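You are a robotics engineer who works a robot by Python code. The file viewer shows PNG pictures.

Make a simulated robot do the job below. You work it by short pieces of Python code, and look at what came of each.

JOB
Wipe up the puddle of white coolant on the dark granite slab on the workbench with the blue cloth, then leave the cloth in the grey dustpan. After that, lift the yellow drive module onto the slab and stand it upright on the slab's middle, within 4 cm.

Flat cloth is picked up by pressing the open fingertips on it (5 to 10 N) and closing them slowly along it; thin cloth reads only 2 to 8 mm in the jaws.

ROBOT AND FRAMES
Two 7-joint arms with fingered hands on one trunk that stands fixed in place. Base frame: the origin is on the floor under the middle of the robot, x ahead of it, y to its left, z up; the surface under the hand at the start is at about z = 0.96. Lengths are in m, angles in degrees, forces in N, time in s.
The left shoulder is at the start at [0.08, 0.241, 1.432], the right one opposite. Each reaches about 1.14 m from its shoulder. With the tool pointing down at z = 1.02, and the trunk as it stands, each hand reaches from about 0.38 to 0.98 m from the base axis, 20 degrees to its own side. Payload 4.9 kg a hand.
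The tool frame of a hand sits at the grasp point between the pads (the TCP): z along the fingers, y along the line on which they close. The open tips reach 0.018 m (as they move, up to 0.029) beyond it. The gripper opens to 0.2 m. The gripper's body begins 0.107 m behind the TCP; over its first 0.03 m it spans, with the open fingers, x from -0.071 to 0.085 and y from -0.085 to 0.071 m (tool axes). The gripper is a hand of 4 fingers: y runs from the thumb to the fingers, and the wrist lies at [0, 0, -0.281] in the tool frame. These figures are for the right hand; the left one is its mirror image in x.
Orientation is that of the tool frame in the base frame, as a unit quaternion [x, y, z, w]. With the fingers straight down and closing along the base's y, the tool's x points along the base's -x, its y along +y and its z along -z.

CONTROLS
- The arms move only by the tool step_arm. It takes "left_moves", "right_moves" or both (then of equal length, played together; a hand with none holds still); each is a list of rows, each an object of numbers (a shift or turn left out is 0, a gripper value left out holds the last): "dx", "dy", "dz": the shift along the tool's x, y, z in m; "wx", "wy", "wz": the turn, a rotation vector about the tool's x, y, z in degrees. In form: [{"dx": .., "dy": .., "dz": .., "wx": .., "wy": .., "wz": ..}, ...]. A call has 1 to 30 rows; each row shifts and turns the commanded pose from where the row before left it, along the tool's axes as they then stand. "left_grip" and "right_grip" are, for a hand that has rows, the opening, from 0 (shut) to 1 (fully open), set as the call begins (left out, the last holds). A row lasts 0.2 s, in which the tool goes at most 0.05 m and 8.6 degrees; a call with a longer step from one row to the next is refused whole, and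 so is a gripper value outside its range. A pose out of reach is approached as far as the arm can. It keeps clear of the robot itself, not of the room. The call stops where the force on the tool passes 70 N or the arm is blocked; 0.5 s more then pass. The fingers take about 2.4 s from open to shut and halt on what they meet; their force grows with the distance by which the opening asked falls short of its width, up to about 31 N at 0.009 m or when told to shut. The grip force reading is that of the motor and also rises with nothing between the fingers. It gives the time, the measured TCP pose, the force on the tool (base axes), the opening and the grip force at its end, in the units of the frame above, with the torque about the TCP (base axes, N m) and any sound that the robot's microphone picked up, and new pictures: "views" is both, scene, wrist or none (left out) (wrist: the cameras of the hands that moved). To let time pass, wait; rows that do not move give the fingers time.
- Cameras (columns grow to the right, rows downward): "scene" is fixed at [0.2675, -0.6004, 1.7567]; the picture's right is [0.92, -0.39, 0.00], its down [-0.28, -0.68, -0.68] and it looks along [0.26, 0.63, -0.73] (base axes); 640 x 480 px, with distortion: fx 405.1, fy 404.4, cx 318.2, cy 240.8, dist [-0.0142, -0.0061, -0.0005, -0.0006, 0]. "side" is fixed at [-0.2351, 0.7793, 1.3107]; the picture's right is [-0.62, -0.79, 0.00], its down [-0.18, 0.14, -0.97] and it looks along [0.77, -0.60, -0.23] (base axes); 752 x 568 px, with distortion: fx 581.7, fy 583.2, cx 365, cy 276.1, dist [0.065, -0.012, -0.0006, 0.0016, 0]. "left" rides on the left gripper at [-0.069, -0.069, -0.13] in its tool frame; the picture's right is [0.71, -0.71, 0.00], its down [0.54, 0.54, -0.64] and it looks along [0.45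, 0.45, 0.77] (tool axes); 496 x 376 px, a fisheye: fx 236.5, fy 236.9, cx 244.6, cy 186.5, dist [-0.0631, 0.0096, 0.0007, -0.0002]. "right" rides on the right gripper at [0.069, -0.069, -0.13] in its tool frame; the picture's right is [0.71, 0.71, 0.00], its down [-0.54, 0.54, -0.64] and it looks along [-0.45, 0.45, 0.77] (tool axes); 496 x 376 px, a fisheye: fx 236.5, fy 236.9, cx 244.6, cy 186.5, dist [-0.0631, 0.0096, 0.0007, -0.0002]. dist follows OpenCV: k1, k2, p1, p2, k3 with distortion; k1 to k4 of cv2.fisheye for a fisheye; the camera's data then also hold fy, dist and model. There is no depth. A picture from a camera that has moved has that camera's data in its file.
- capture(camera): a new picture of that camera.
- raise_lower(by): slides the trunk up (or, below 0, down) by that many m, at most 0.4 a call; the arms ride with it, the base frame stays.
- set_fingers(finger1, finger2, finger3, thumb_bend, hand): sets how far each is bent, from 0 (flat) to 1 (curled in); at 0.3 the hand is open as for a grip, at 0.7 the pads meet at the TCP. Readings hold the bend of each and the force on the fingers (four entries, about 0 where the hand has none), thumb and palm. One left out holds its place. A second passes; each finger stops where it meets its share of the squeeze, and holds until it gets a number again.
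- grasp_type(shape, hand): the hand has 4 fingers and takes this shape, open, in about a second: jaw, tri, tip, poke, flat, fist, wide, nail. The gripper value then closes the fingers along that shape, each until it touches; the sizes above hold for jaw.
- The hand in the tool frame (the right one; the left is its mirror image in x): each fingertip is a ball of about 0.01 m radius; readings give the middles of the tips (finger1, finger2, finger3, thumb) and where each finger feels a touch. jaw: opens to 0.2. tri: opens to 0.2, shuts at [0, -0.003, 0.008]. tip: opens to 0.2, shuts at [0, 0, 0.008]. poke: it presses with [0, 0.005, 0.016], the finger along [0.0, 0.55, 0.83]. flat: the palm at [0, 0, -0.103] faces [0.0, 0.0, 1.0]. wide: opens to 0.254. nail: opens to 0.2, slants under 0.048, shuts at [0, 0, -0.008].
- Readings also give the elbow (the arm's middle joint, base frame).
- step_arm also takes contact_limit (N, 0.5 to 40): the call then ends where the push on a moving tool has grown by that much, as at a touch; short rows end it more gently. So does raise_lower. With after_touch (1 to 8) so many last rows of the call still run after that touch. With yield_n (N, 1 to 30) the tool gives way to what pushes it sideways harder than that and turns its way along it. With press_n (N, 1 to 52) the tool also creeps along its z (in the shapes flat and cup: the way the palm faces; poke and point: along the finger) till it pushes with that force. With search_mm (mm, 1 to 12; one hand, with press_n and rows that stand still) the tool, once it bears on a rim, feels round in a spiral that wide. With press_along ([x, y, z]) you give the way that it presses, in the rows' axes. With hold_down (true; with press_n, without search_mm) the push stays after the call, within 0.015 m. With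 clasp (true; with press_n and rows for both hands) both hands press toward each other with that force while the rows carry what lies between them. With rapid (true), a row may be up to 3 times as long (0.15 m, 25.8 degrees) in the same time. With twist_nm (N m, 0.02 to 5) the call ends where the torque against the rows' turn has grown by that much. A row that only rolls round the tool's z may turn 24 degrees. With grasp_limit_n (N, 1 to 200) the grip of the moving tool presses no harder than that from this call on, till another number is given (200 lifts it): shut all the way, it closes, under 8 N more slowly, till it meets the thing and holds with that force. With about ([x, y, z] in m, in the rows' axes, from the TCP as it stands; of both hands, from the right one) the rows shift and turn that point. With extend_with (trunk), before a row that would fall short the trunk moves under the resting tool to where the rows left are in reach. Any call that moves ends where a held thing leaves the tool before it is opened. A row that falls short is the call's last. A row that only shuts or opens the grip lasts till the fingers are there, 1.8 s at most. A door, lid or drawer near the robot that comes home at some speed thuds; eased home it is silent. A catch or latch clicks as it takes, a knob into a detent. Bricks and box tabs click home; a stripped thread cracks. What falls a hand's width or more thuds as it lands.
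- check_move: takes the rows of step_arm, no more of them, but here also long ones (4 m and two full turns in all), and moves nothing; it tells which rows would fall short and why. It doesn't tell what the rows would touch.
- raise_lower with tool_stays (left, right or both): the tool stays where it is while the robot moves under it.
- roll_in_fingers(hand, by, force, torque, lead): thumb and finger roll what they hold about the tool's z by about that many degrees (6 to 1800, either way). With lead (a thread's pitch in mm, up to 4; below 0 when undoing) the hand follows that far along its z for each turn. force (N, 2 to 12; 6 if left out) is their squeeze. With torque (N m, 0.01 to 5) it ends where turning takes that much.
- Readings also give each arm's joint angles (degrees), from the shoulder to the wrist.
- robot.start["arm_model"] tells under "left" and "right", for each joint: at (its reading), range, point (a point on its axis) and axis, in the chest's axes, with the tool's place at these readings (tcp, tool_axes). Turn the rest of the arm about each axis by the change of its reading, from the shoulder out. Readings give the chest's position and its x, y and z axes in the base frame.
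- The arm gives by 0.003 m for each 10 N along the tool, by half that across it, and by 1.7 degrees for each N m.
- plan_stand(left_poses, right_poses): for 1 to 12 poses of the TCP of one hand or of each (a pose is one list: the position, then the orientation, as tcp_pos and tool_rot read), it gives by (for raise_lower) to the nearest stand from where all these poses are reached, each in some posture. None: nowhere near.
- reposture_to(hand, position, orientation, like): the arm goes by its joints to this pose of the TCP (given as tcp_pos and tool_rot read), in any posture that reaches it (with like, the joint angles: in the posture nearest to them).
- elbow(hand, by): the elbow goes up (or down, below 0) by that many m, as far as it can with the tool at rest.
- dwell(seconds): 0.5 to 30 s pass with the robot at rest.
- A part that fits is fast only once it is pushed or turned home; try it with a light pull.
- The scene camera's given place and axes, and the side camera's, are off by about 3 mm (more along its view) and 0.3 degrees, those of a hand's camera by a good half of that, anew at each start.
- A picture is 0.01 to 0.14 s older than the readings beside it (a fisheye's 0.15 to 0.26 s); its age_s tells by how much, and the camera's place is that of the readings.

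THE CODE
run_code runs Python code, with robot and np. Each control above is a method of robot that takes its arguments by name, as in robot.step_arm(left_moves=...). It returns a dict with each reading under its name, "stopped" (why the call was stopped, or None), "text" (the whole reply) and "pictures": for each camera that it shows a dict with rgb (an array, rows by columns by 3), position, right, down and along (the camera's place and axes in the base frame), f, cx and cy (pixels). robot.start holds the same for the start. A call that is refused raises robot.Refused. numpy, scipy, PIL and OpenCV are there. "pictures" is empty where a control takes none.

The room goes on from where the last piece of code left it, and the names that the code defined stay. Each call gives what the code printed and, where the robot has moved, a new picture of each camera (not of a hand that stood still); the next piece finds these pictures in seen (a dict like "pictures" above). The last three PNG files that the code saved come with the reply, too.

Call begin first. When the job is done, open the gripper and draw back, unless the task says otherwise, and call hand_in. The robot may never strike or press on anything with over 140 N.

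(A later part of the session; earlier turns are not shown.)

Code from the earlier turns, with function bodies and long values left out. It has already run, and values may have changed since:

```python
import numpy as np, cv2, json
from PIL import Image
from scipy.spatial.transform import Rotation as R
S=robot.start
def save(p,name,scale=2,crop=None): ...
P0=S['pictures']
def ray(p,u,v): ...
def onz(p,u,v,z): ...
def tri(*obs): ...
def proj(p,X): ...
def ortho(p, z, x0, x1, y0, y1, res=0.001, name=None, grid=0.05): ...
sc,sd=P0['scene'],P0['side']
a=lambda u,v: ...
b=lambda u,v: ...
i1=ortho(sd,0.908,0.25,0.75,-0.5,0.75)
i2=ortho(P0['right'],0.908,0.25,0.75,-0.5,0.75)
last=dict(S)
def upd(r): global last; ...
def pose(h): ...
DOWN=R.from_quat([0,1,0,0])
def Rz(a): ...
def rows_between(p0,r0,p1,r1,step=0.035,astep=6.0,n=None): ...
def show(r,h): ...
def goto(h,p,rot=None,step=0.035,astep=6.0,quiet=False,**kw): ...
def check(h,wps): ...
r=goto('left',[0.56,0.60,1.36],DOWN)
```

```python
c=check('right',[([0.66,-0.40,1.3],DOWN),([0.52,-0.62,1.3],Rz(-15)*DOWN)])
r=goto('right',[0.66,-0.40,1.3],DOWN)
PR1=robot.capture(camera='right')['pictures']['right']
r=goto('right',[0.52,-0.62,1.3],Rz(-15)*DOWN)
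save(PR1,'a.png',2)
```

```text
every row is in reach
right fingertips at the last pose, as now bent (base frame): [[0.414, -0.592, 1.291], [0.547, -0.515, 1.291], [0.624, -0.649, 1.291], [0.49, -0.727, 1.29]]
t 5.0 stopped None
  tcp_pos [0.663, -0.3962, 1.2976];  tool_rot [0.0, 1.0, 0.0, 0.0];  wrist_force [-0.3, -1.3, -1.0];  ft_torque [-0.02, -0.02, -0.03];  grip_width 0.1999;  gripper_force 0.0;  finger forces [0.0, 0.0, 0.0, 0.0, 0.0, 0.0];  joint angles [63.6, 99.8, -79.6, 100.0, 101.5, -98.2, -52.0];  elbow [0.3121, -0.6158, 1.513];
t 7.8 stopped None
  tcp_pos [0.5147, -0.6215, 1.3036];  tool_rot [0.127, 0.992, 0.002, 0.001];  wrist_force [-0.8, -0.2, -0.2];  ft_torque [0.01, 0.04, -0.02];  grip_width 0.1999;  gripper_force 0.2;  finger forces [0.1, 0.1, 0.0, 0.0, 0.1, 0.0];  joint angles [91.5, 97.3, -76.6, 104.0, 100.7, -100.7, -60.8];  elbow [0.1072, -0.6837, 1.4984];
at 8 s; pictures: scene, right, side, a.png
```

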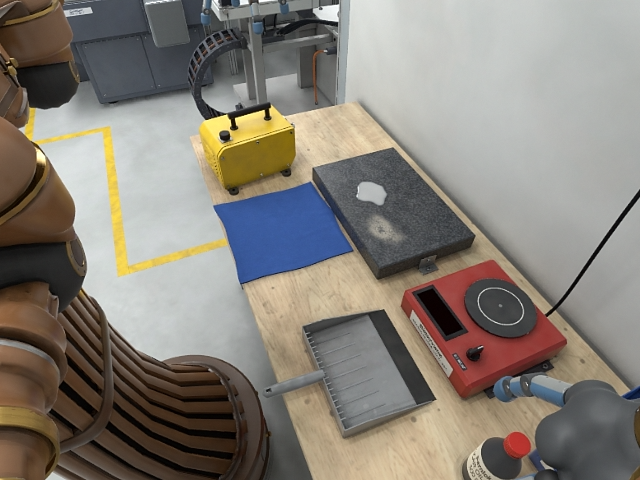

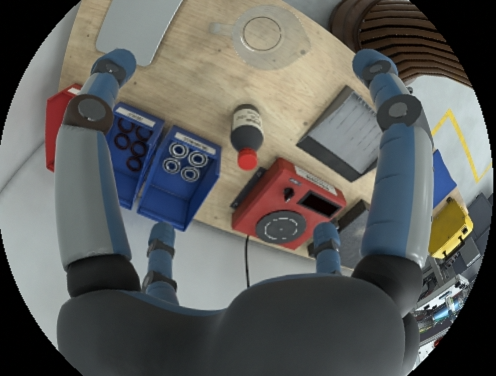

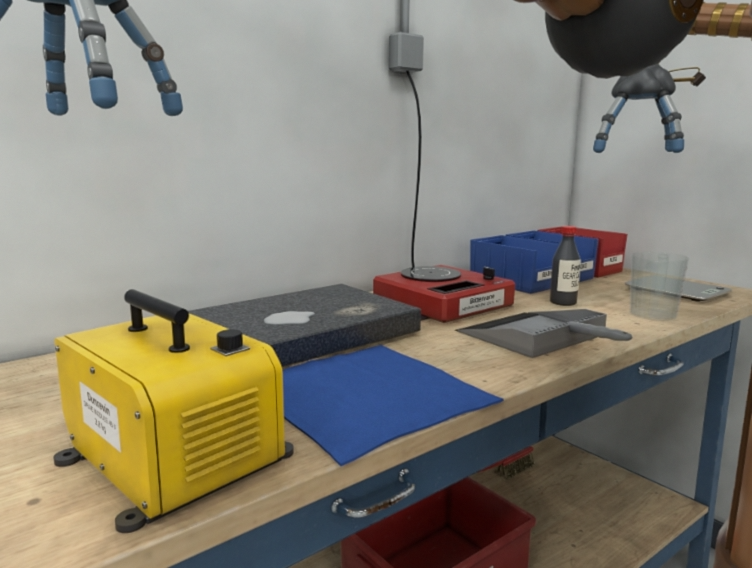

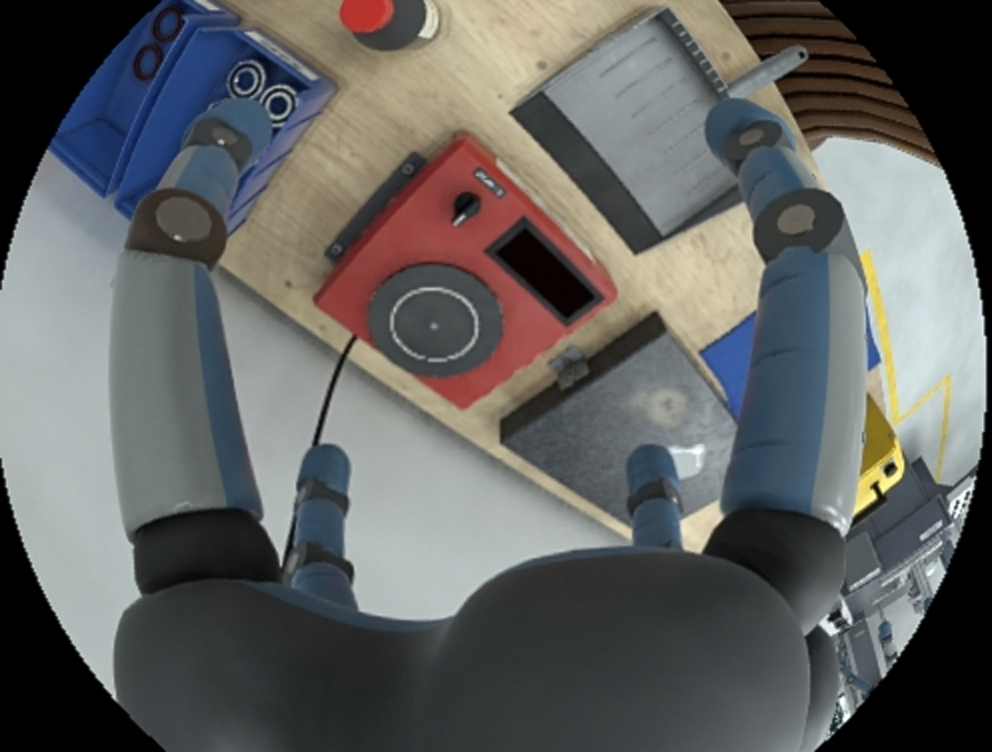

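```python
REF=dict(seen)
r=goto('left',[0.52,0.3,1.3],DOWN,quiet=True)
r=goto('left',[0.495,0.215,1.12],DOWN,left_grip=0.55)
print(r['left_fingertips'])
r=goto('left',[0.495,0.215,1.0],DOWN,step=0.025)
print(r['left_fingertips'])
ortho(REF['scene'],0.96,0.55,1.05,-0.2,0.5,name='a.png')
```

```text
t 12.5 stopped None
  tcp_pos [0.4939, 0.2166, 1.1173];  tool_rot [-0.001, 1.0, -0.001, 0.002];  wrist_force [-0.2, -0.9, -0.6];  ft_torque [0.0, -0.02, -0.01];  grip_width 0.1161;  gripper_force 0.2;  finger forces [0.1, 0.0, 0.0, 0.1, 0.1, 0.0];  joint angles [58.0, 99.5, -100.4, 134.4, -90.8, 75.8, -14.4];  elbow [0.3522, 0.5904, 1.4977];
[[-0.0663, 0.0, 0.0074], [0.0006, 0.0664, 0.0085], [0.0657, 0.0001, 0.0078], [0.0001, -0.0698, 0.008]]
t 14.1 stopped None
  tcp_pos [0.4953, 0.2165, 1.0006];  tool_rot [-0.001, 1.0, 0.001, -0.002];  wrist_force [0.3, 0.0, -0.5];  ft_torque [0.01, 0.02, 0.01];  grip_width 0.1095;  gripper_force 0.0;  finger forces [0.1, 0.0, 0.0, 0.0, 0.0, 0.0];  joint angles [54.9, 91.2, -113.9, 130.0, -105.1, 71.3, -12.6];  elbow [0.3673, 0.5845, 1.4243];
[[-0.0642, -0.0007, 0.0075], [0.0008, 0.0636, 0.0075], [0.0641, 0.0, 0.0082], [-0.0004, -0.0644, 0.0084]]
at 14 s; pictures: scene, left, side, a.png
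```

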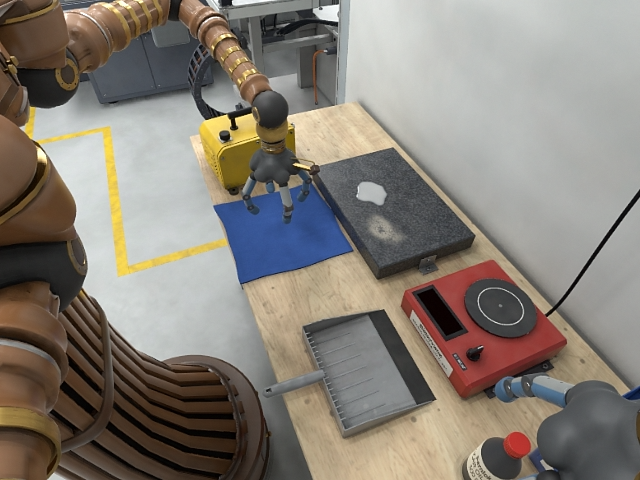

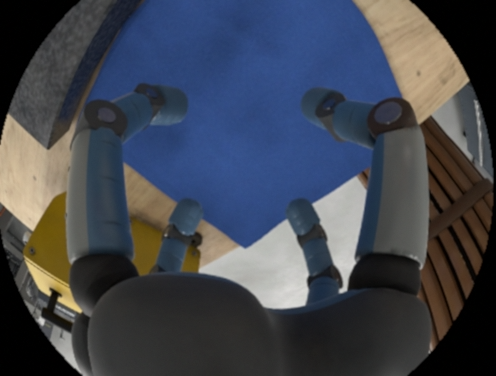

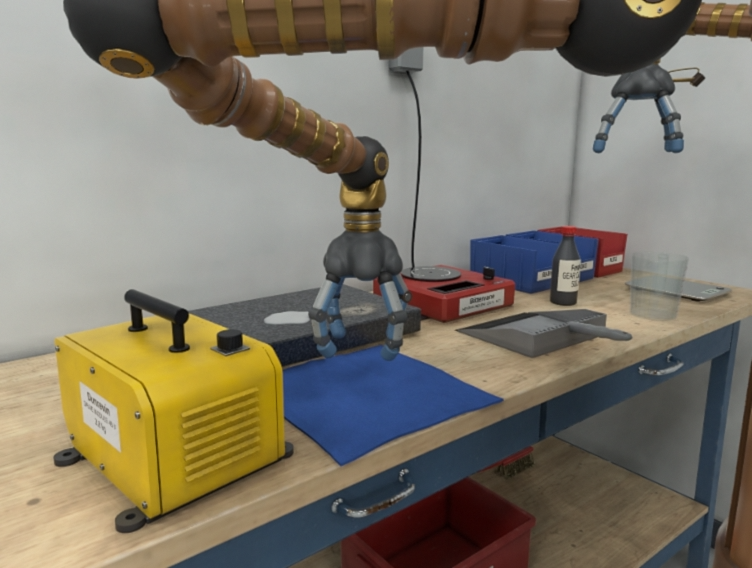

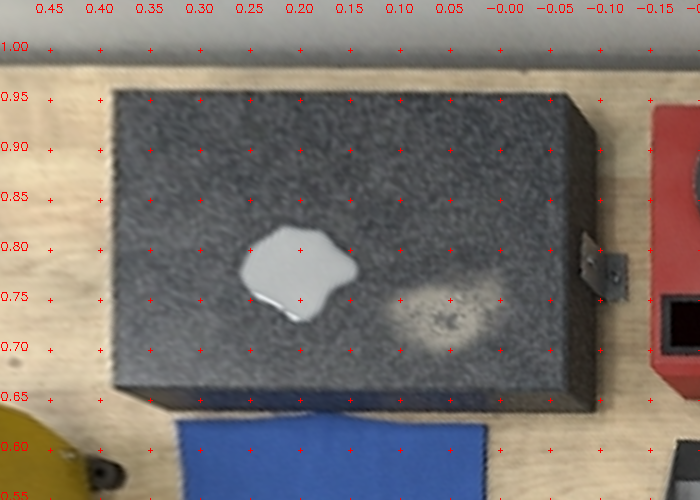

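```python
r=goto('left',[0.495,0.215,0.945],DOWN,step=0.02,quiet=True)
r=upd(robot.step_arm(left_moves=[dict(dz=0.003)]*12,contact_limit=4)); show(r,'left')
r=upd(robot.step_arm(left_moves=[dict(dz=0.0)]*6,press_n=7)); show(r,'left'); print(r['text'])
```

```text
t 17.6 stopped stopped in row 10 (left hand): the force on the tool changed by as much as was asked; the commanded pose now lies on the row's line, as far along as the tool got
  tcp_pos [0.4974, 0.2128, 0.9233];  tool_rot [-0.001, 1.0, 0.001, 0.001];  wrist_force [-0.3, 0.9, 2.0];  ft_torque [0.04, -0.01, 0.0];  grip_width 0.1096;  gripper_force 0.1;  finger forces [0.0, 0.0, 0.1, 0.1, 0.0, 0.1];  joint angles [53.2, 83.7, -121.6, 124.2, -114.7, 68.4, -12.3];  elbow [0.3748, 0.5729, 1.3732];
t 19.3 stopped None
  tcp_pos [0.4961, 0.2136, 0.9219];  tool_rot [-0.001, 1.0, 0.002, 0.001];  wrist_force [-0.2, 2.1, 7.3];  ft_torque [0.05, -0.01, 0.01];  grip_width 0.1095;  gripper_force 0.0;  finger forces [0.1, 0.0, 0.0, 0.1, 0.1, 0.0];  joint angles [53.1, 83.6, -121.7, 124.1, -114.9, 68.4, -12.3];  elbow [0.3727, 0.5726, 1.3712];
time: 19.3
left_tcp_pos: [0.4961, 0.2136, 0.9219]
left_tool_rot: [-0.001, 1.0, 0.002, 0.001]
left_wrist_force: [-0.2, 2.1, 7.3]
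left_mean force: [-0.03, 1.38, 5.8]
left_ft_torque: [0.05, -0.01, 0.01]
left_grip_width: 0.1095
left_gripper_force: 0.0
left_shape: jaw
left_bend: [0.48, 0.48, 0.48, 0.48]
left_finger forces: [0.1, 0.0, 0.0, 0.1, 0.1, 0.0]
left_fingertips: [[-0.0645, -0.0003, 0.0083], [0.0, 0.0642, 0.0078], [0.0652, 0.0004, 0.0079], [-0.0002, -0.065, 0.0092]]
left_joint angles: [53.1, 83.6, -121.7, 124.1, -114.9, 68.4, -12.3]
left_elbow: [0.3727, 0.5726, 1.3712]
right_tcp_pos: [0.5153, -0.6227, 1.3009]
right_tool_rot: [0.128, 0.992, 0.002, 0.002]
right_wrist_force: [-0.1, 0.6, -0.5]
right_mean force: [0.18, -0.02, 0.16]
right_ft_torque: [0.01, -0.01, 0.0]
right_grip_width: 0.1999
right_gripper_force: 0.0
right_shape: jaw
right_bend: [0.3, 0.3, 0.3, 0.3]
right_finger forces: [0.1, 0.1, 0.0, 0.0, 0.1, 0.1]
right_fingertips: [[0.1094, -0.0005, 0.0074], [-0.0006, 0.1091, 0.0077], [-0.1094, -0.0001, 0.0081], [0.0, -0.1097, 0.0083]]
right_joint angles: [91.6, 96.5, -77.4, 104.6, 99.8, -100.1, -60.6]
right_elbow: [0.1086, -0.6858, 1.5043]
left joints allow a turn about the tool's z of: [170.0, -220.0]
trunk travel left (down, up): [-0.461, 0.379]
chest position: [0.004, -0.0019, 1.444]
chest axes: [[1.0, 0.0, -0.003], [0.0, 1.0, 0.0013], [0.003, -0.0013, 1.0]]
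at 19 s; pictures: scene, left, side
```

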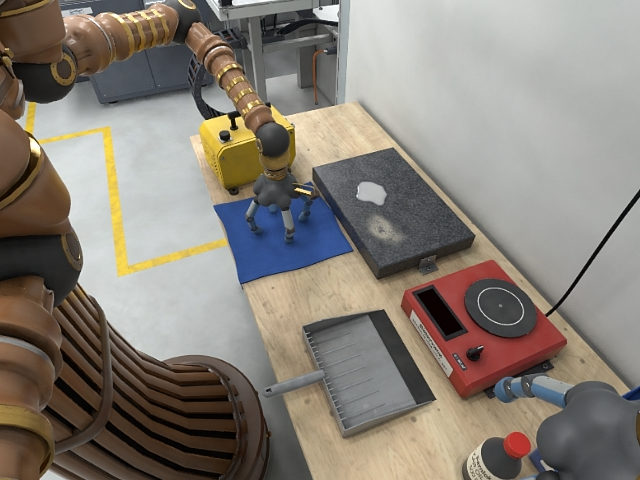

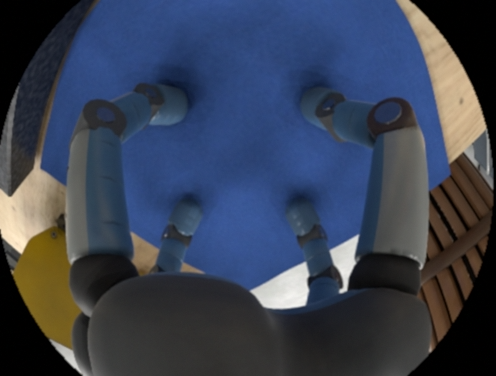

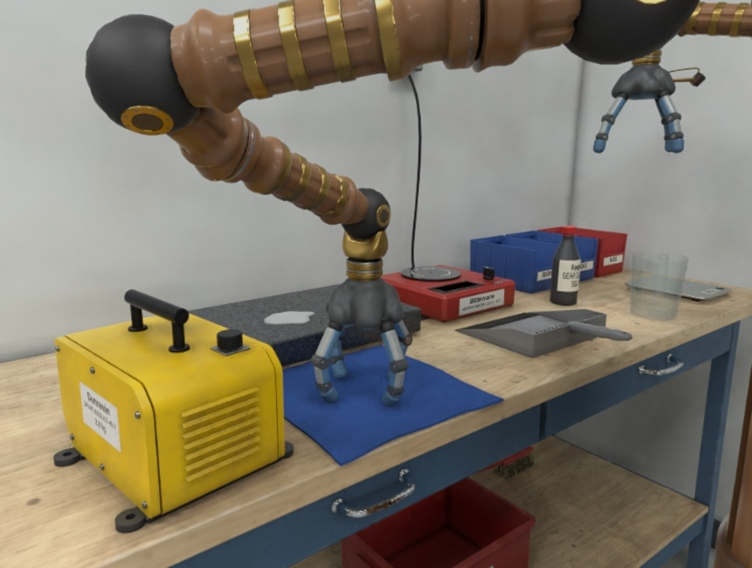

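```python
for g in (0.45,0.35,0.25,0.15,0.07,0.0):
    r=upd(robot.step_arm(left_moves=[dict(dz=0.0)]*4,press_n=8,left_grip=g))
    print(g,r['left_tcp_pos'],r['left_wrist_force'],r['left_grip_width'],r['left_gripper_force'],r['left_finger forces'],r['stopped'])
r=upd(robot.step_arm(left_moves=[dict(dz=0.0)]*5)); show(r,'left'); print(r['left_fingertips'])
```

```text
0.45 [0.4961, 0.2138, 0.9185] [-0.3, -0.2, 0.2] 0.071 9.9 [0.0, 0.0, 0.0, 0.0, 0.0, 0.1] None
0.35 [0.4966, 0.2119, 0.9199] [-0.1, 0.1, 2.2] 0.0652 2.7 [0.1, 0.1, 0.0, 0.1, 0.1, 0.1] None
0.25 [0.4965, 0.2117, 0.9194] [-0.6, 0.0, 10.2] 0.0387 0.8 [0.0, 0.0, 0.1, 0.1, 0.1, 0.0] None
0.15 [0.4959, 0.2134, 0.9168] [0.7, 0.0, 10.2] 0.0322 11.0 [0.1, 0.1, 0.0, 0.1, 0.1, 0.0] None
0.07 [0.496, 0.2129, 0.9168] [-1.9, -0.7, 10.0] 0.0301 30.7 [0.1, 0.2, 0.1, 0.1, 0.0, 0.0] None
0.0 [0.4958, 0.2131, 0.9171] [1.1, -0.9, 7.3] 0.0301 31.2 [0.0, 0.0, 0.0, 0.0, 0.1, 0.0] None
t 29.2 stopped None
  tcp_pos [0.4959, 0.2131, 0.917];  tool_rot [0.0, 1.0, -0.001, 0.003];  wrist_force [0.6, -0.6, 7.0];  ft_torque [-0.11, -0.01, 0.0];  grip_width 0.0301;  gripper_force 31.1;  finger forces [0.0, 0.0, 0.0, 0.0, 0.1, 0.0];  joint angles [53.2, 83.4, -122.1, 123.8, -115.2, 67.8, -12.4];  elbow [0.3732, 0.5746, 1.369];
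[[-0.0153, 0.0006, 0.0028], [0.0002, 0.0164, 0.0028], [0.0143, -0.0004, 0.0016], [-0.0001, -0.0155, 0.0037]]
at 29 s; pictures: scene, left, side
```

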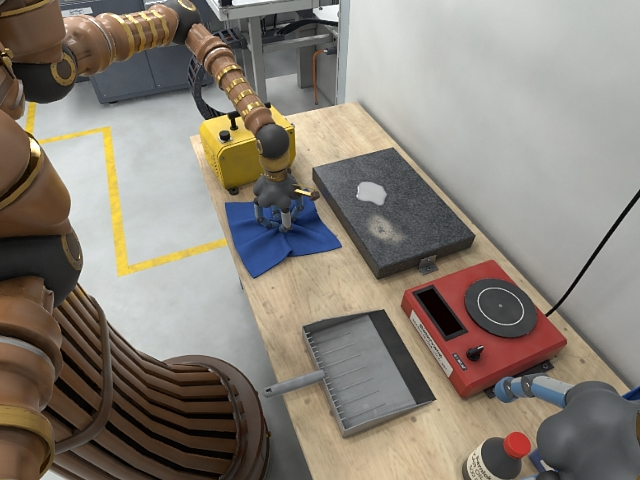

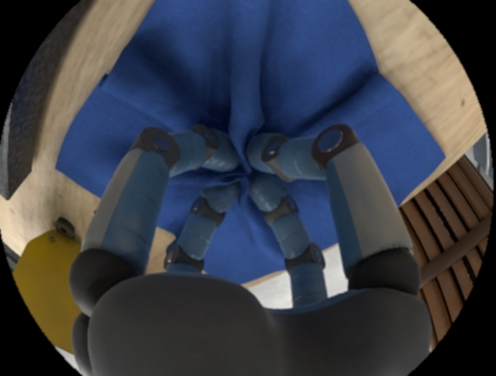

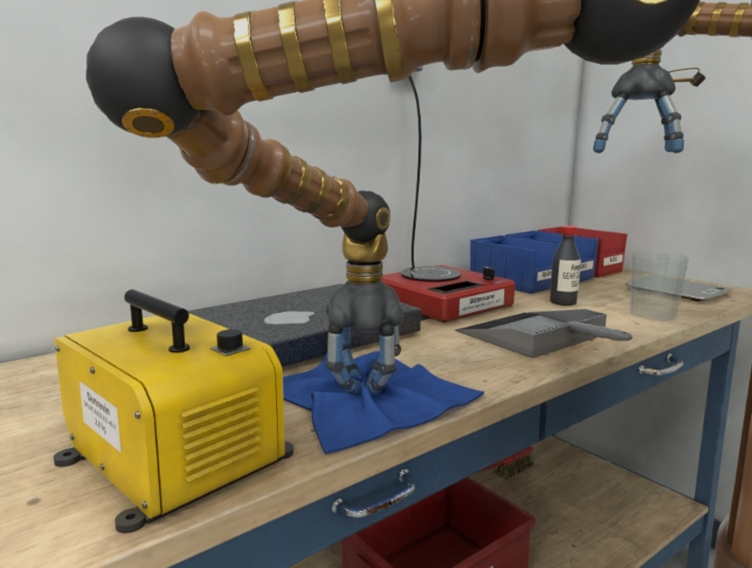

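```python
r=goto('left',[0.496,0.213,0.97],DOWN,step=0.008)
r=goto('left',[0.496,0.213,1.21],DOWN,step=0.02)
```

```text
t 31.0 stopped None
  tcp_pos [0.4967, 0.2127, 0.9689];  tool_rot [0.0, 1.0, 0.003, -0.003];  wrist_force [0.8, 0.3, -1.0];  ft_torque [-0.01, -0.01, -0.03];  grip_width 0.0301;  gripper_force 30.8;  finger forces [0.0, 0.0, 0.1, 0.1, 0.0, 0.0];  joint angles [53.7, 87.6, -117.7, 127.3, -109.5, 70.0, -12.4];  elbow [0.3728, 0.578, 1.4053];
t 34.1 stopped None
  tcp_pos [0.4944, 0.2143, 1.2087];  tool_rot [-0.001, 1.0, 0.001, 0.002];  wrist_force [0.7, 0.0, 0.5];  ft_torque [0.0, 0.01, 0.04];  grip_width 0.0301;  gripper_force 30.4;  finger forces [0.0, 0.1, 0.1, 0.0, 0.0, 0.0];  joint angles [60.1, 105.9, -89.3, 134.1, -78.4, 79.4, -16.9];  elbow [0.3316, 0.592, 1.5561];
at 34 s; pictures: scene, left, side
```

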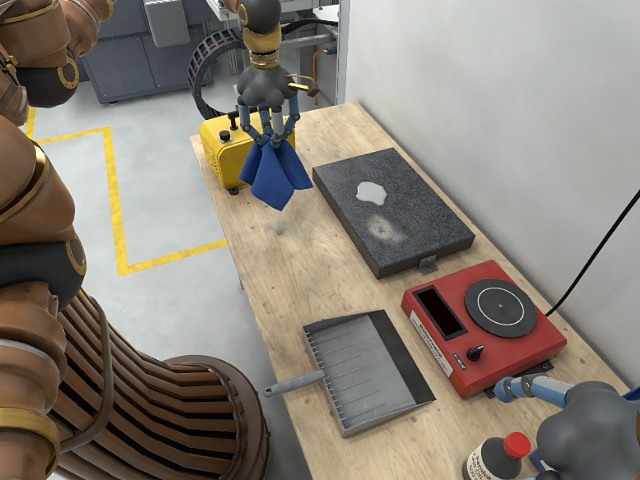

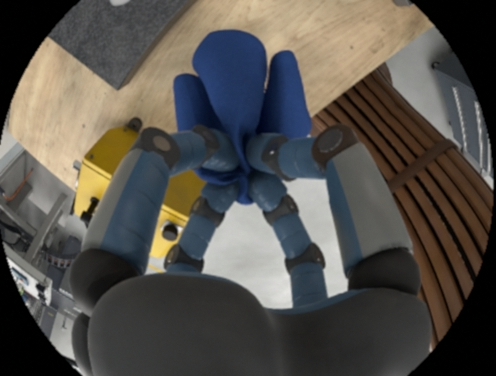

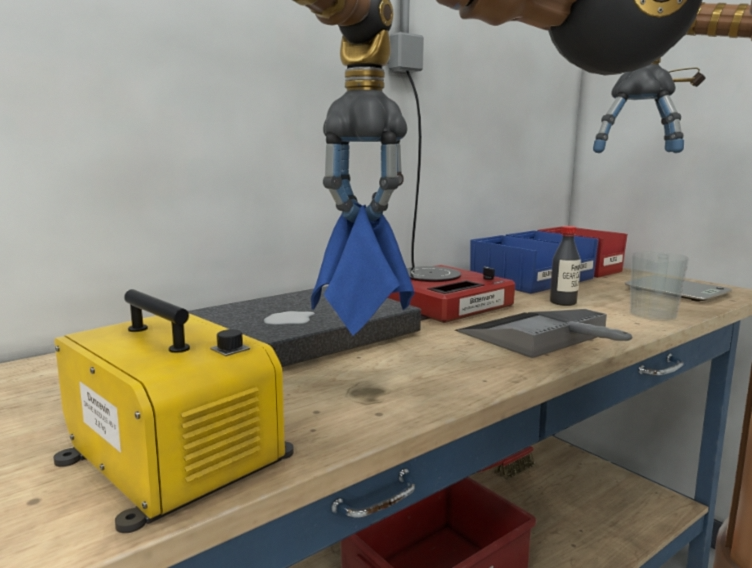

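```python
r=goto('left',[0.778,0.197,1.2],DOWN,step=0.025)
r=goto('left',[0.778,0.197,1.02],DOWN,step=0.012)
```

```text
t 41.0 stopped None
  tcp_pos [0.7774, 0.191, 1.1967];  tool_rot [0.004, 1.0, -0.001, 0.001];  wrist_force [0.7, 0.1, -0.1];  ft_torque [-0.02, 0.0, 0.01];  grip_width 0.0301;  gripper_force 31.3;  finger forces [0.0, 0.1, 0.1, 0.0, 0.1, 0.1];  joint angles [36.2, 100.2, -96.2, 84.2, -79.3, 84.6, -43.4];  elbow [0.4618, 0.4665, 1.5107];
t 44.5 stopped None
  tcp_pos [0.7771, 0.1992, 1.0228];  tool_rot [-0.001, 1.0, 0.0, -0.001];  wrist_force [0.3, 0.3, -0.2];  ft_torque [-0.02, 0.02, 0.01];  grip_width 0.0299;  gripper_force 31.0;  finger forces [0.1, 0.1, 0.0, 0.1, 0.0, 0.0];  joint angles [34.8, 89.0, -105.6, 81.6, -88.7, 74.4, -43.1];  elbow [0.4729, 0.4641, 1.4146];
at 45 s; pictures: scene, left, side
```

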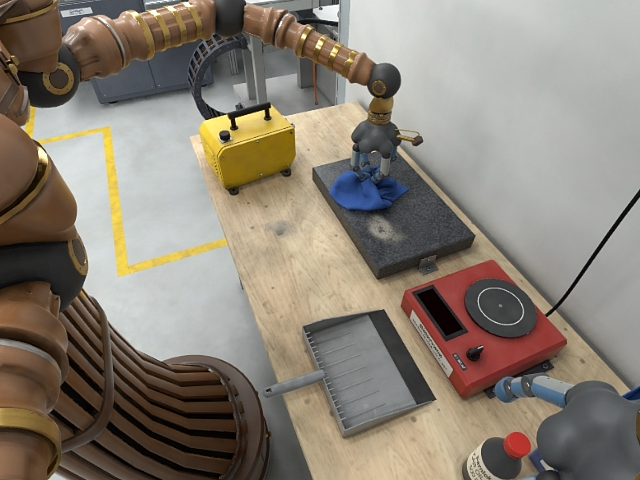

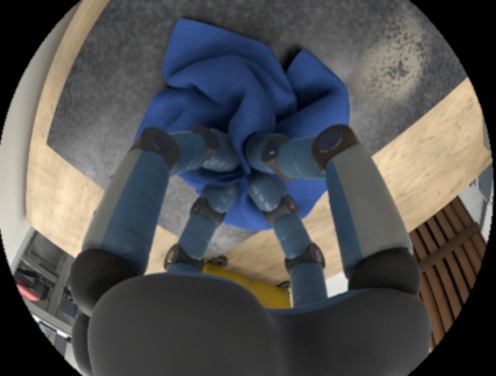

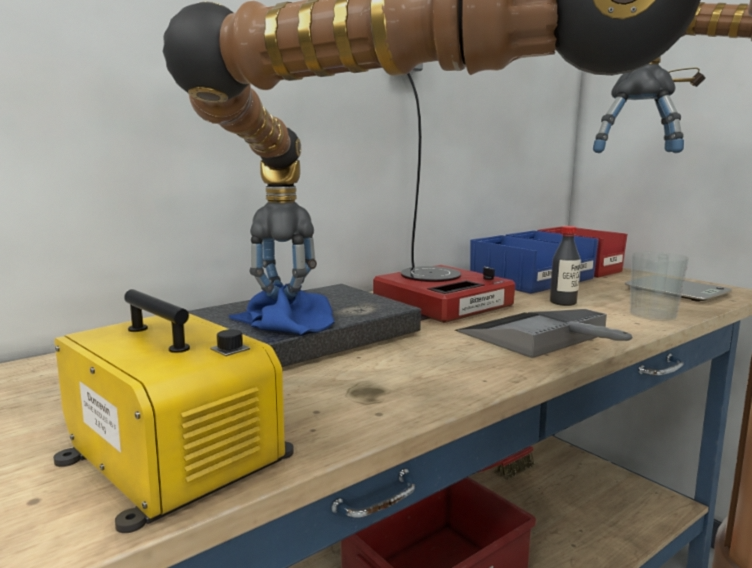

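```python
r=upd(robot.step_arm(left_moves=[dict(dz=0.004)]*16,contact_limit=4)); show(r,'left')
r=upd(robot.step_arm(left_moves=[dict(dz=0.0)]*12,press_n=6)); show(r,'left')
```

```text
t 47.4 stopped stopped in row 11 (left hand): the force on the tool changed by as much as was asked; the commanded pose now lies on the row's line, as far along as the tool got
  tcp_pos [0.7784, 0.1991, 0.987];  tool_rot [-0.001, 1.0, -0.001, 0.0];  wrist_force [-0.1, 1.2, 2.4];  ft_torque [-0.02, -0.01, 0.0];  grip_width 0.0299;  gripper_force 31.3;  finger forces [0.0, 0.1, 0.0, 0.1, 0.1, 0.0];  joint angles [34.0, 86.6, -107.3, 79.7, -90.4, 72.2, -43.6];  elbow [0.4714, 0.4571, 1.3951];
t 49.9 stopped None
  tcp_pos [0.7775, 0.1995, 0.9844];  tool_rot [-0.001, 1.0, -0.002, 0.0];  wrist_force [0.4, 0.7, 6.5];  ft_torque [-0.01, -0.03, -0.01];  grip_width 0.0299;  gripper_force 30.5;  finger forces [0.1, 0.1, 0.1, 0.1, 0.0, 0.0];  joint angles [34.1, 86.4, -107.4, 79.6, -90.5, 72.0, -43.7];  elbow [0.4703, 0.4572, 1.3935];
at 50 s; pictures: scene, left, side
```

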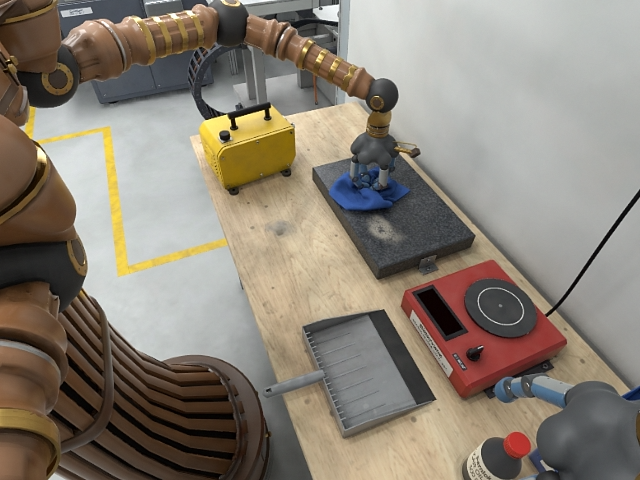

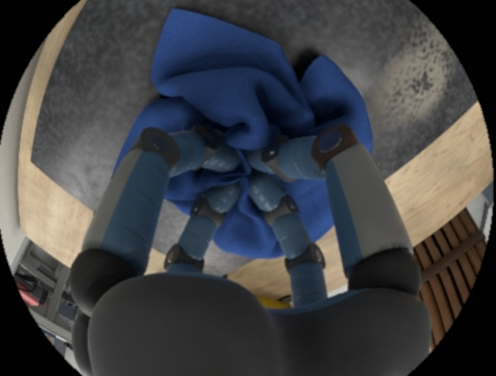

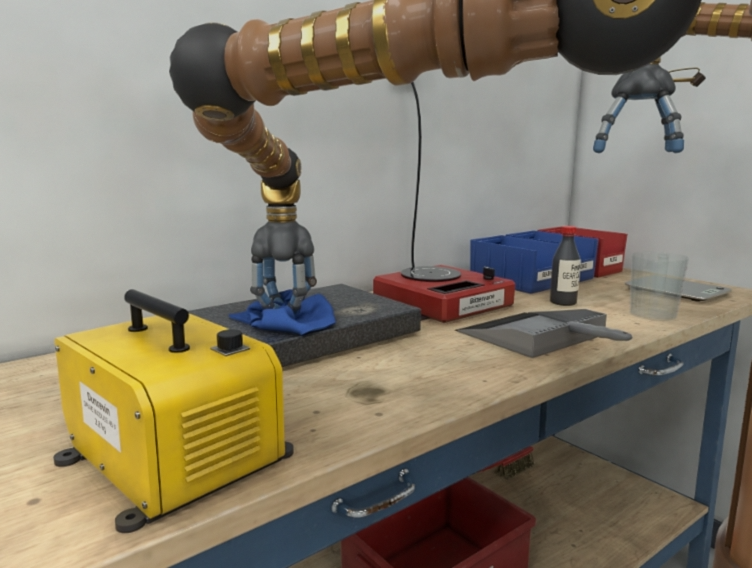

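```python
def wipe(pts,press=6,h='left',step=0.012):
    # pts: xy polyline in base frame; resampled
    pts=np.array(pts,float)
    p0,_=pose(h); pts=np.vstack([p0[:2],pts])
    s=np.r_[0,np.cumsum(np.linalg.norm(np.diff(pts,axis=0),axis=1))]
    n=max(1,int(np.ceil(s[-1]/step))); t=np.linspace(0,s[-1],n+1)
    Q=np.stack([np.interp(t,s,pts[:,0]),np.interp(t,s,pts[:,1])],1)
    D=np.diff(Q,axis=0); rot=pose(h)[1]
    yaw=Rz((rot*DOWN.inv()).as_euler('zyx',degrees=True)[0])*DOWN
    rows=[]
    for d in D:
        v=yaw.inv().apply([d[0],d[1],0]); rows.append(dict(dx=float(v[0]),dy=float(v[1])))
    while rows:
        r=upd(robot.step_arm(**{h+'_moves':rows[:30]},press_n=press)); rows=rows[30:]
        print(r['time'],r[h+'_tcp_pos'],r[h+'_wrist_force'],r[h+'_grip_width'],r['stopped'])
        if r['stopped']: break
    return r
C=np.array([0.778,0.197])
th=np.linspace(0,2*np.pi*3,200); rad=np.minimum(0.055,0.055*th/(2*np.pi*2))
r=wipe(np.stack([C[0]+rad*np.cos(th),C[1]+rad*np.sin(th)*1.1],1))
```

```text
58.2 [0.8292, 0.1792, 0.9801] [-1.0, -2.4, 5.5] 0.0298 None
64.7 [0.8297, 0.172, 0.979] [0.4, -1.6, 5.2] 0.0298 None
65.5 [0.8336, 0.1962, 0.9796] [0.6, -1.3, 7.1] 0.0298 None
at 66 s; pictures: scene, left, side
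```

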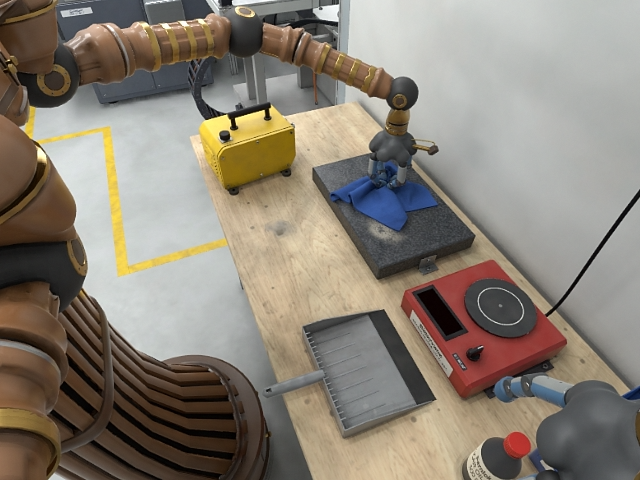

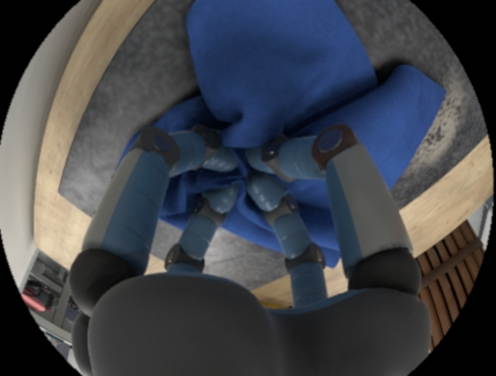

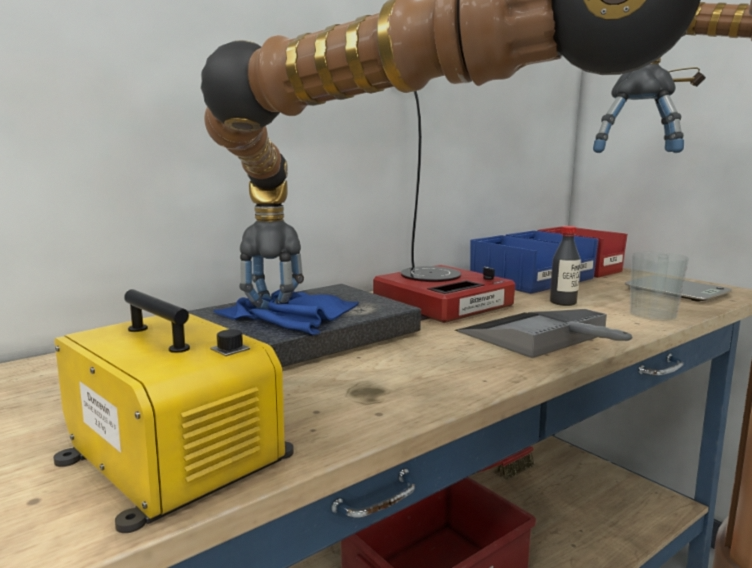

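```python
th=np.linspace(0,2*np.pi*1.5,200); rad=0.055*(1-th/th[-1])
r=wipe(np.stack([C[0]+rad*np.cos(th),C[1]+rad*np.sin(th)*1.1],1))
r=goto('left',[0.778,0.197,1.03],DOWN,step=0.01,quiet=True)
r=goto('left',[0.778,0.197,1.27],DOWN,step=0.02)
p=robot.capture(camera='scene')['pictures']['scene']
ortho(p,0.96,0.6,1.0,-0.12,0.45,res=0.0005,name='a.png',grid=0)
```

```text
71.0 [0.7785, 0.1993, 0.9796] [-1.0, 2.0, 6.1] 0.0298 None
t 76.3 stopped None
  tcp_pos [0.7767, 0.1985, 1.2702];  tool_rot [-0.001, 1.0, -0.001, 0.004];  wrist_force [-0.1, 0.1, -1.2];  ft_torque [-0.01, 0.0, 0.0];  grip_width 0.0298;  gripper_force 30.7;  finger forces [0.0, 0.0, 0.1, 0.1, 0.1, 0.0];  joint angles [37.0, 105.6, -93.4, 83.0, -74.3, 88.0, -44.6];  elbow [0.45, 0.4671, 1.5555];
at 76 s; pictures: scene, left, side, a.png
```

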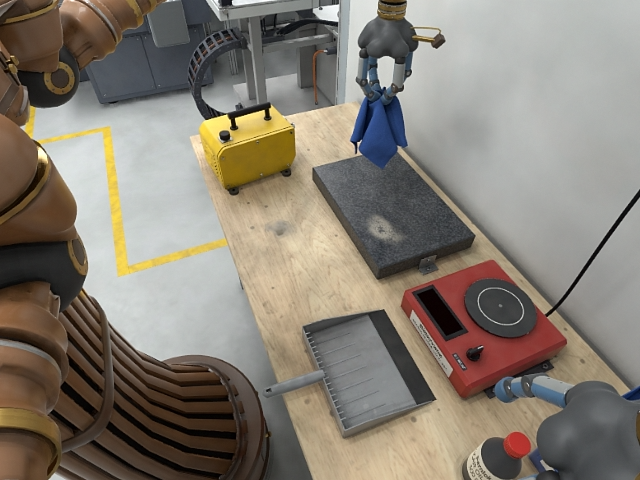

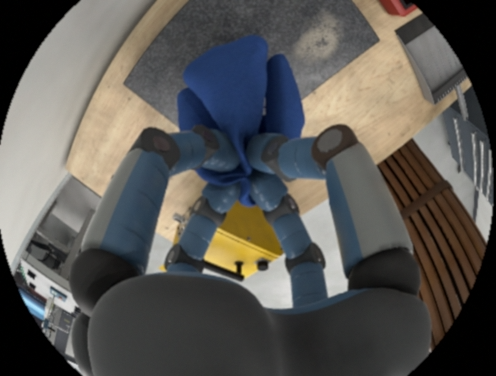

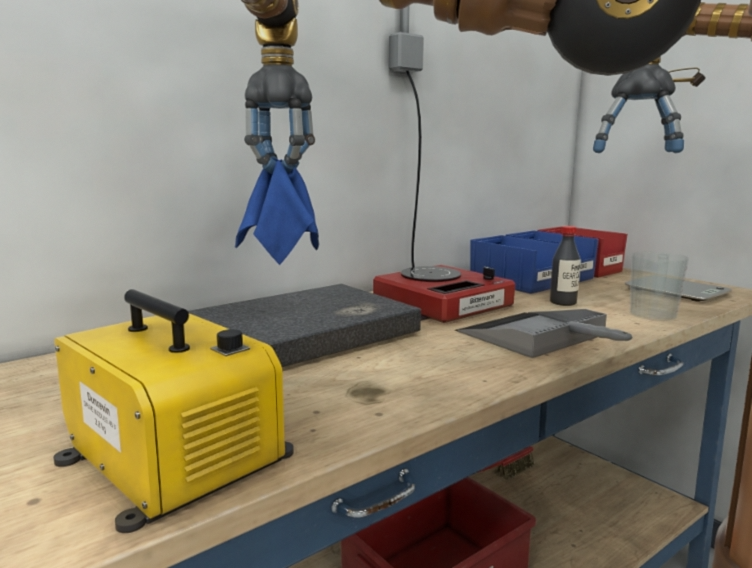

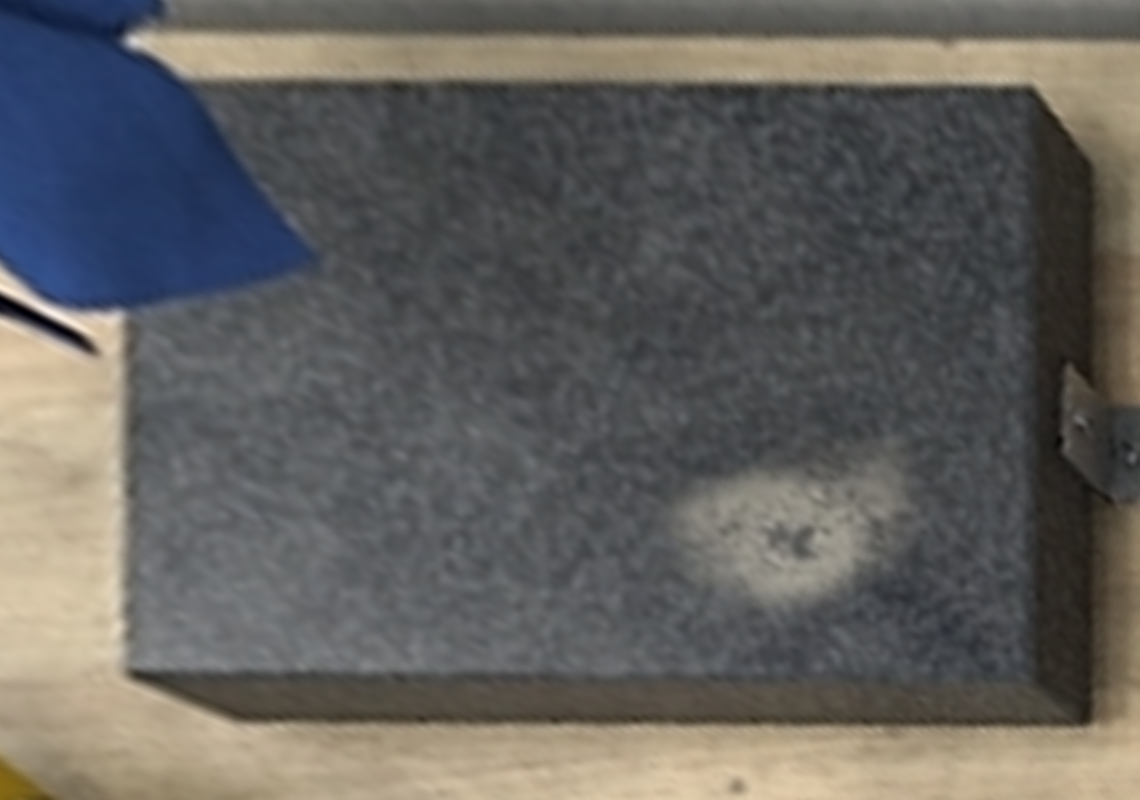

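```python
r=goto('left',[0.79,0.35,1.2],DOWN,step=0.02)
robot.dwell(seconds=1.0)
pl=robot.capture(camera='left')['pictures']['left']
p=robot.capture(camera='scene')['pictures']['scene']
ps=robot.capture(camera='side')['pictures']['side']
ortho(pl,0.96,0.62,1.0,-0.1,0.42,res=0.0005,name='a.png',grid=0.05)
d=np.abs(cv2.GaussianBlur(p['rgb'].astype(float),(0,0),0.8)-cv2.GaussianBlur(REF['scene']['rgb'].astype(float),(0,0),0.8))
save(np.clip(d*6,0,255).astype(np.uint8),'b.png',4,(290,130,490,290))
save(ps,'c.png',5,(170,270,430,375))
```

```text
t 80.8 stopped None
  tcp_pos [0.7895, 0.3472, 1.1988];  tool_rot [-0.001, 1.0, -0.001, -0.003];  wrist_force [1.1, 0.2, -1.0];  ft_torque [0.0, -0.02, 0.01];  grip_width 0.0298;  gripper_force 30.7;  finger forces [0.0, 0.0, 0.1, 0.1, 0.1, 0.1];  joint angles [46.5, 100.2, -96.9, 79.6, -78.5, 85.1, -58.0];  elbow [0.4106, 0.5311, 1.5091];
at 82 s; pictures: scene, left, side, a.png, b.png, c.png
```

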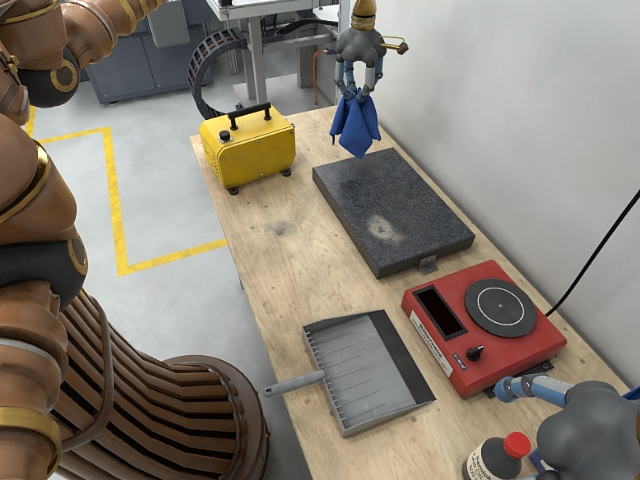

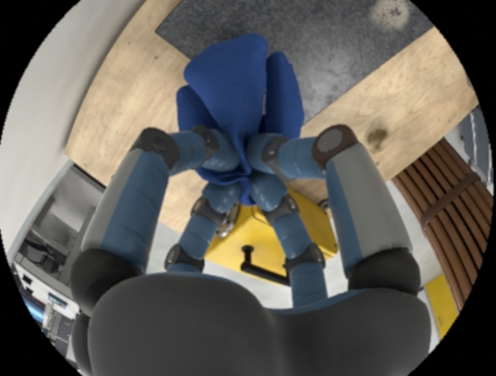

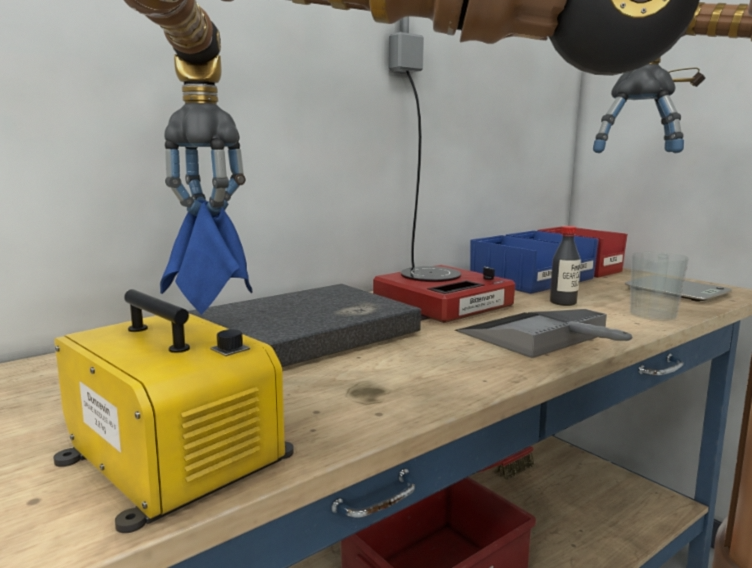

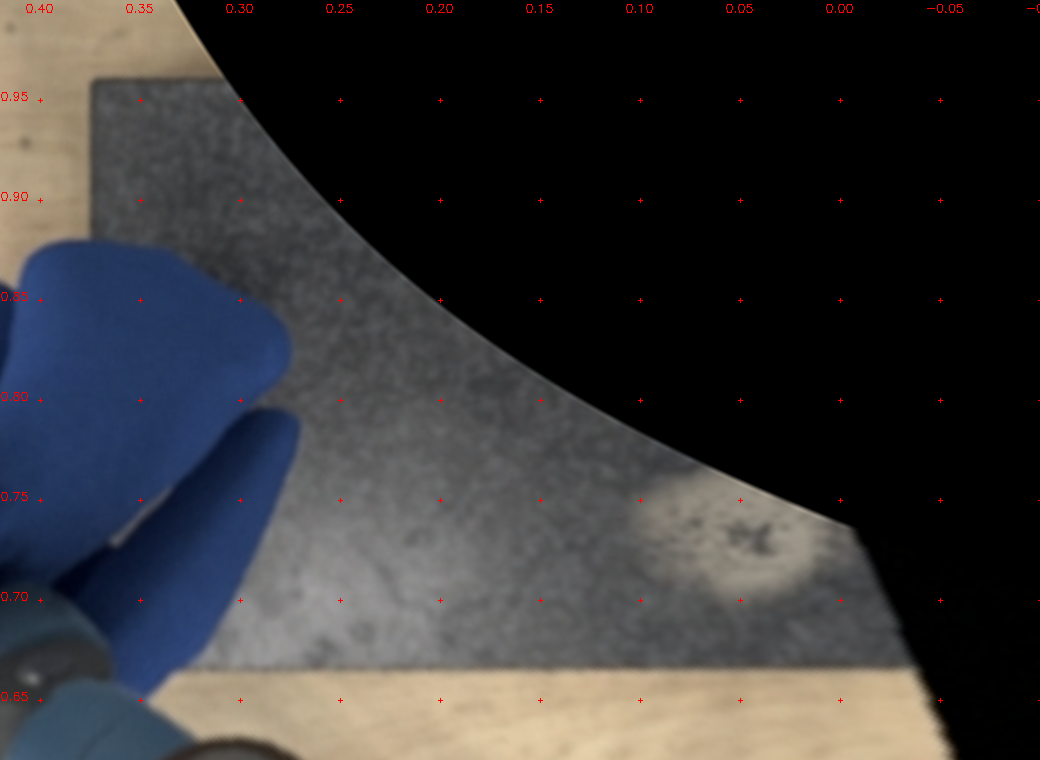

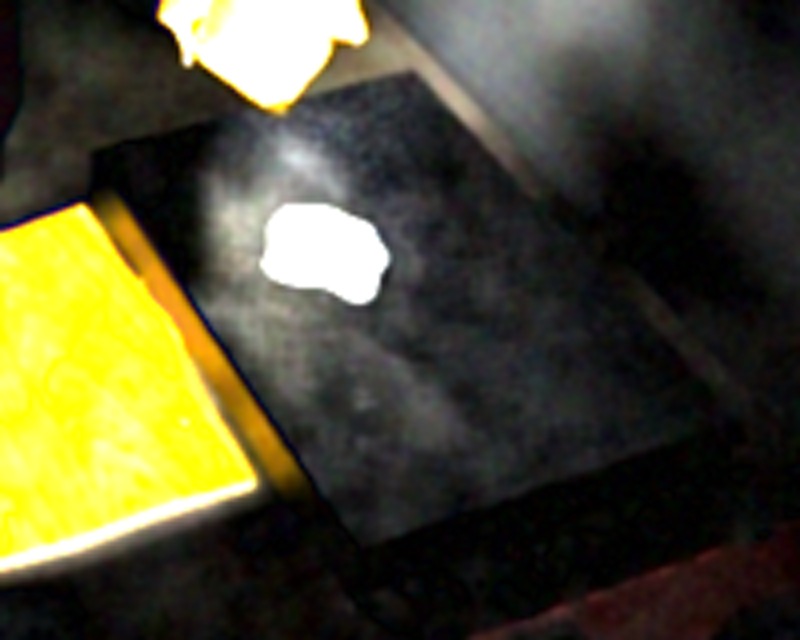

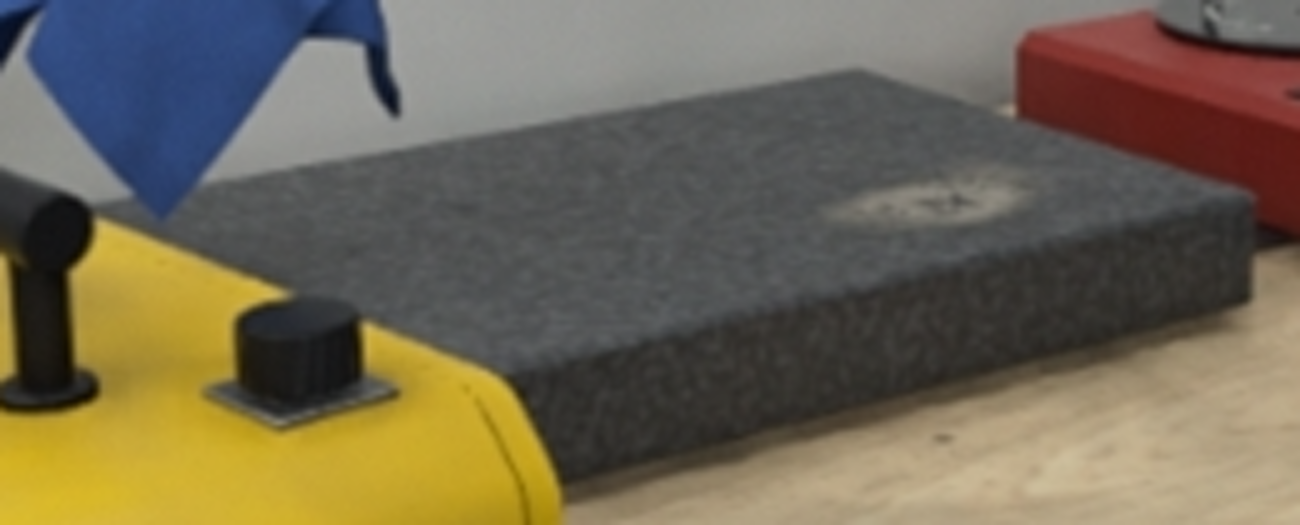

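```python
r=goto('left',[0.745,0.26,1.18],DOWN,step=0.02,quiet=True)
r=goto('left',[0.745,0.255,1.01],DOWN,step=0.012,quiet=True)
r=upd(robot.step_arm(left_moves=[dict(dz=0.004)]*12,contact_limit=4)); show(r,'left')
r=upd(robot.step_arm(left_moves=[dict(dz=0.0)]*4,press_n=6))
r=wipe([[0.742,0.135],[0.767,0.135],[0.767,0.265],[0.792,0.265],[0.792,0.135],[0.817,0.135],[0.817,0.26],[0.79,0.2]])
p0,_=pose('left')
r=goto('left',[p0[0],p0[1],1.03],DOWN,step=0.01,quiet=True)
r=goto('left',[p0[0],p0[1],1.25],DOWN,step=0.02)
r=upd(robot.dwell(seconds=2))
# dustpan geometry
sc=REF['scene']
i1=ortho(REF['scene'],0.906,0.25,0.7,-0.48,-0.05,res=0.0007);i2=ortho(PR1,0.906,0.25,0.7,-0.48,-0.05,res=0.0007)
Image.fromarray(np.hstack([i1,i2])).save('a.png')
```

```text
t 92.2 stopped stopped in row 6 (left hand): the force on the tool changed by as much as was asked; the commanded pose now lies on the row's line, as far along as the tool got
  tcp_pos [0.7465, 0.2573, 0.9956];  tool_rot [0.002, 1.0, 0.001, 0.004];  wrist_force [0.9, 0.5, 3.7];  ft_torque [-0.04, -0.03, 0.02];  grip_width 0.0299;  gripper_force 30.8;  finger forces [0.0, 0.0, 0.0, 0.0, 0.0, 0.1];  joint angles [42.0, 88.4, -108.4, 87.5, -91.3, 71.1, -44.3];  elbow [0.4374, 0.5097, 1.4102];
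99.9 [0.7933, 0.2146, 0.9801] [0.3, 1.9, 4.4] 0.0296 None
105.4 [0.792, 0.2005, 0.9792] [0.7, 1.2, 6.3] 0.0296 None
t 109.8 stopped None
  tcp_pos [0.7893, 0.2024, 1.2512];  tool_rot [-0.001, 1.0, -0.001, -0.001];  wrist_force [0.0, 0.0, -1.1];  ft_torque [-0.01, 0.04, 0.01];  grip_width 0.0295;  gripper_force 30.6;  finger forces [0.0, 0.1, 0.0, 0.1, 0.1, 0.1];  joint angles [35.6, 104.3, -95.1, 80.1, -74.9, 87.4, -46.3];  elbow [0.4581, 0.4618, 1.5418];
at 112 s; pictures: scene, left, side, a.png
```

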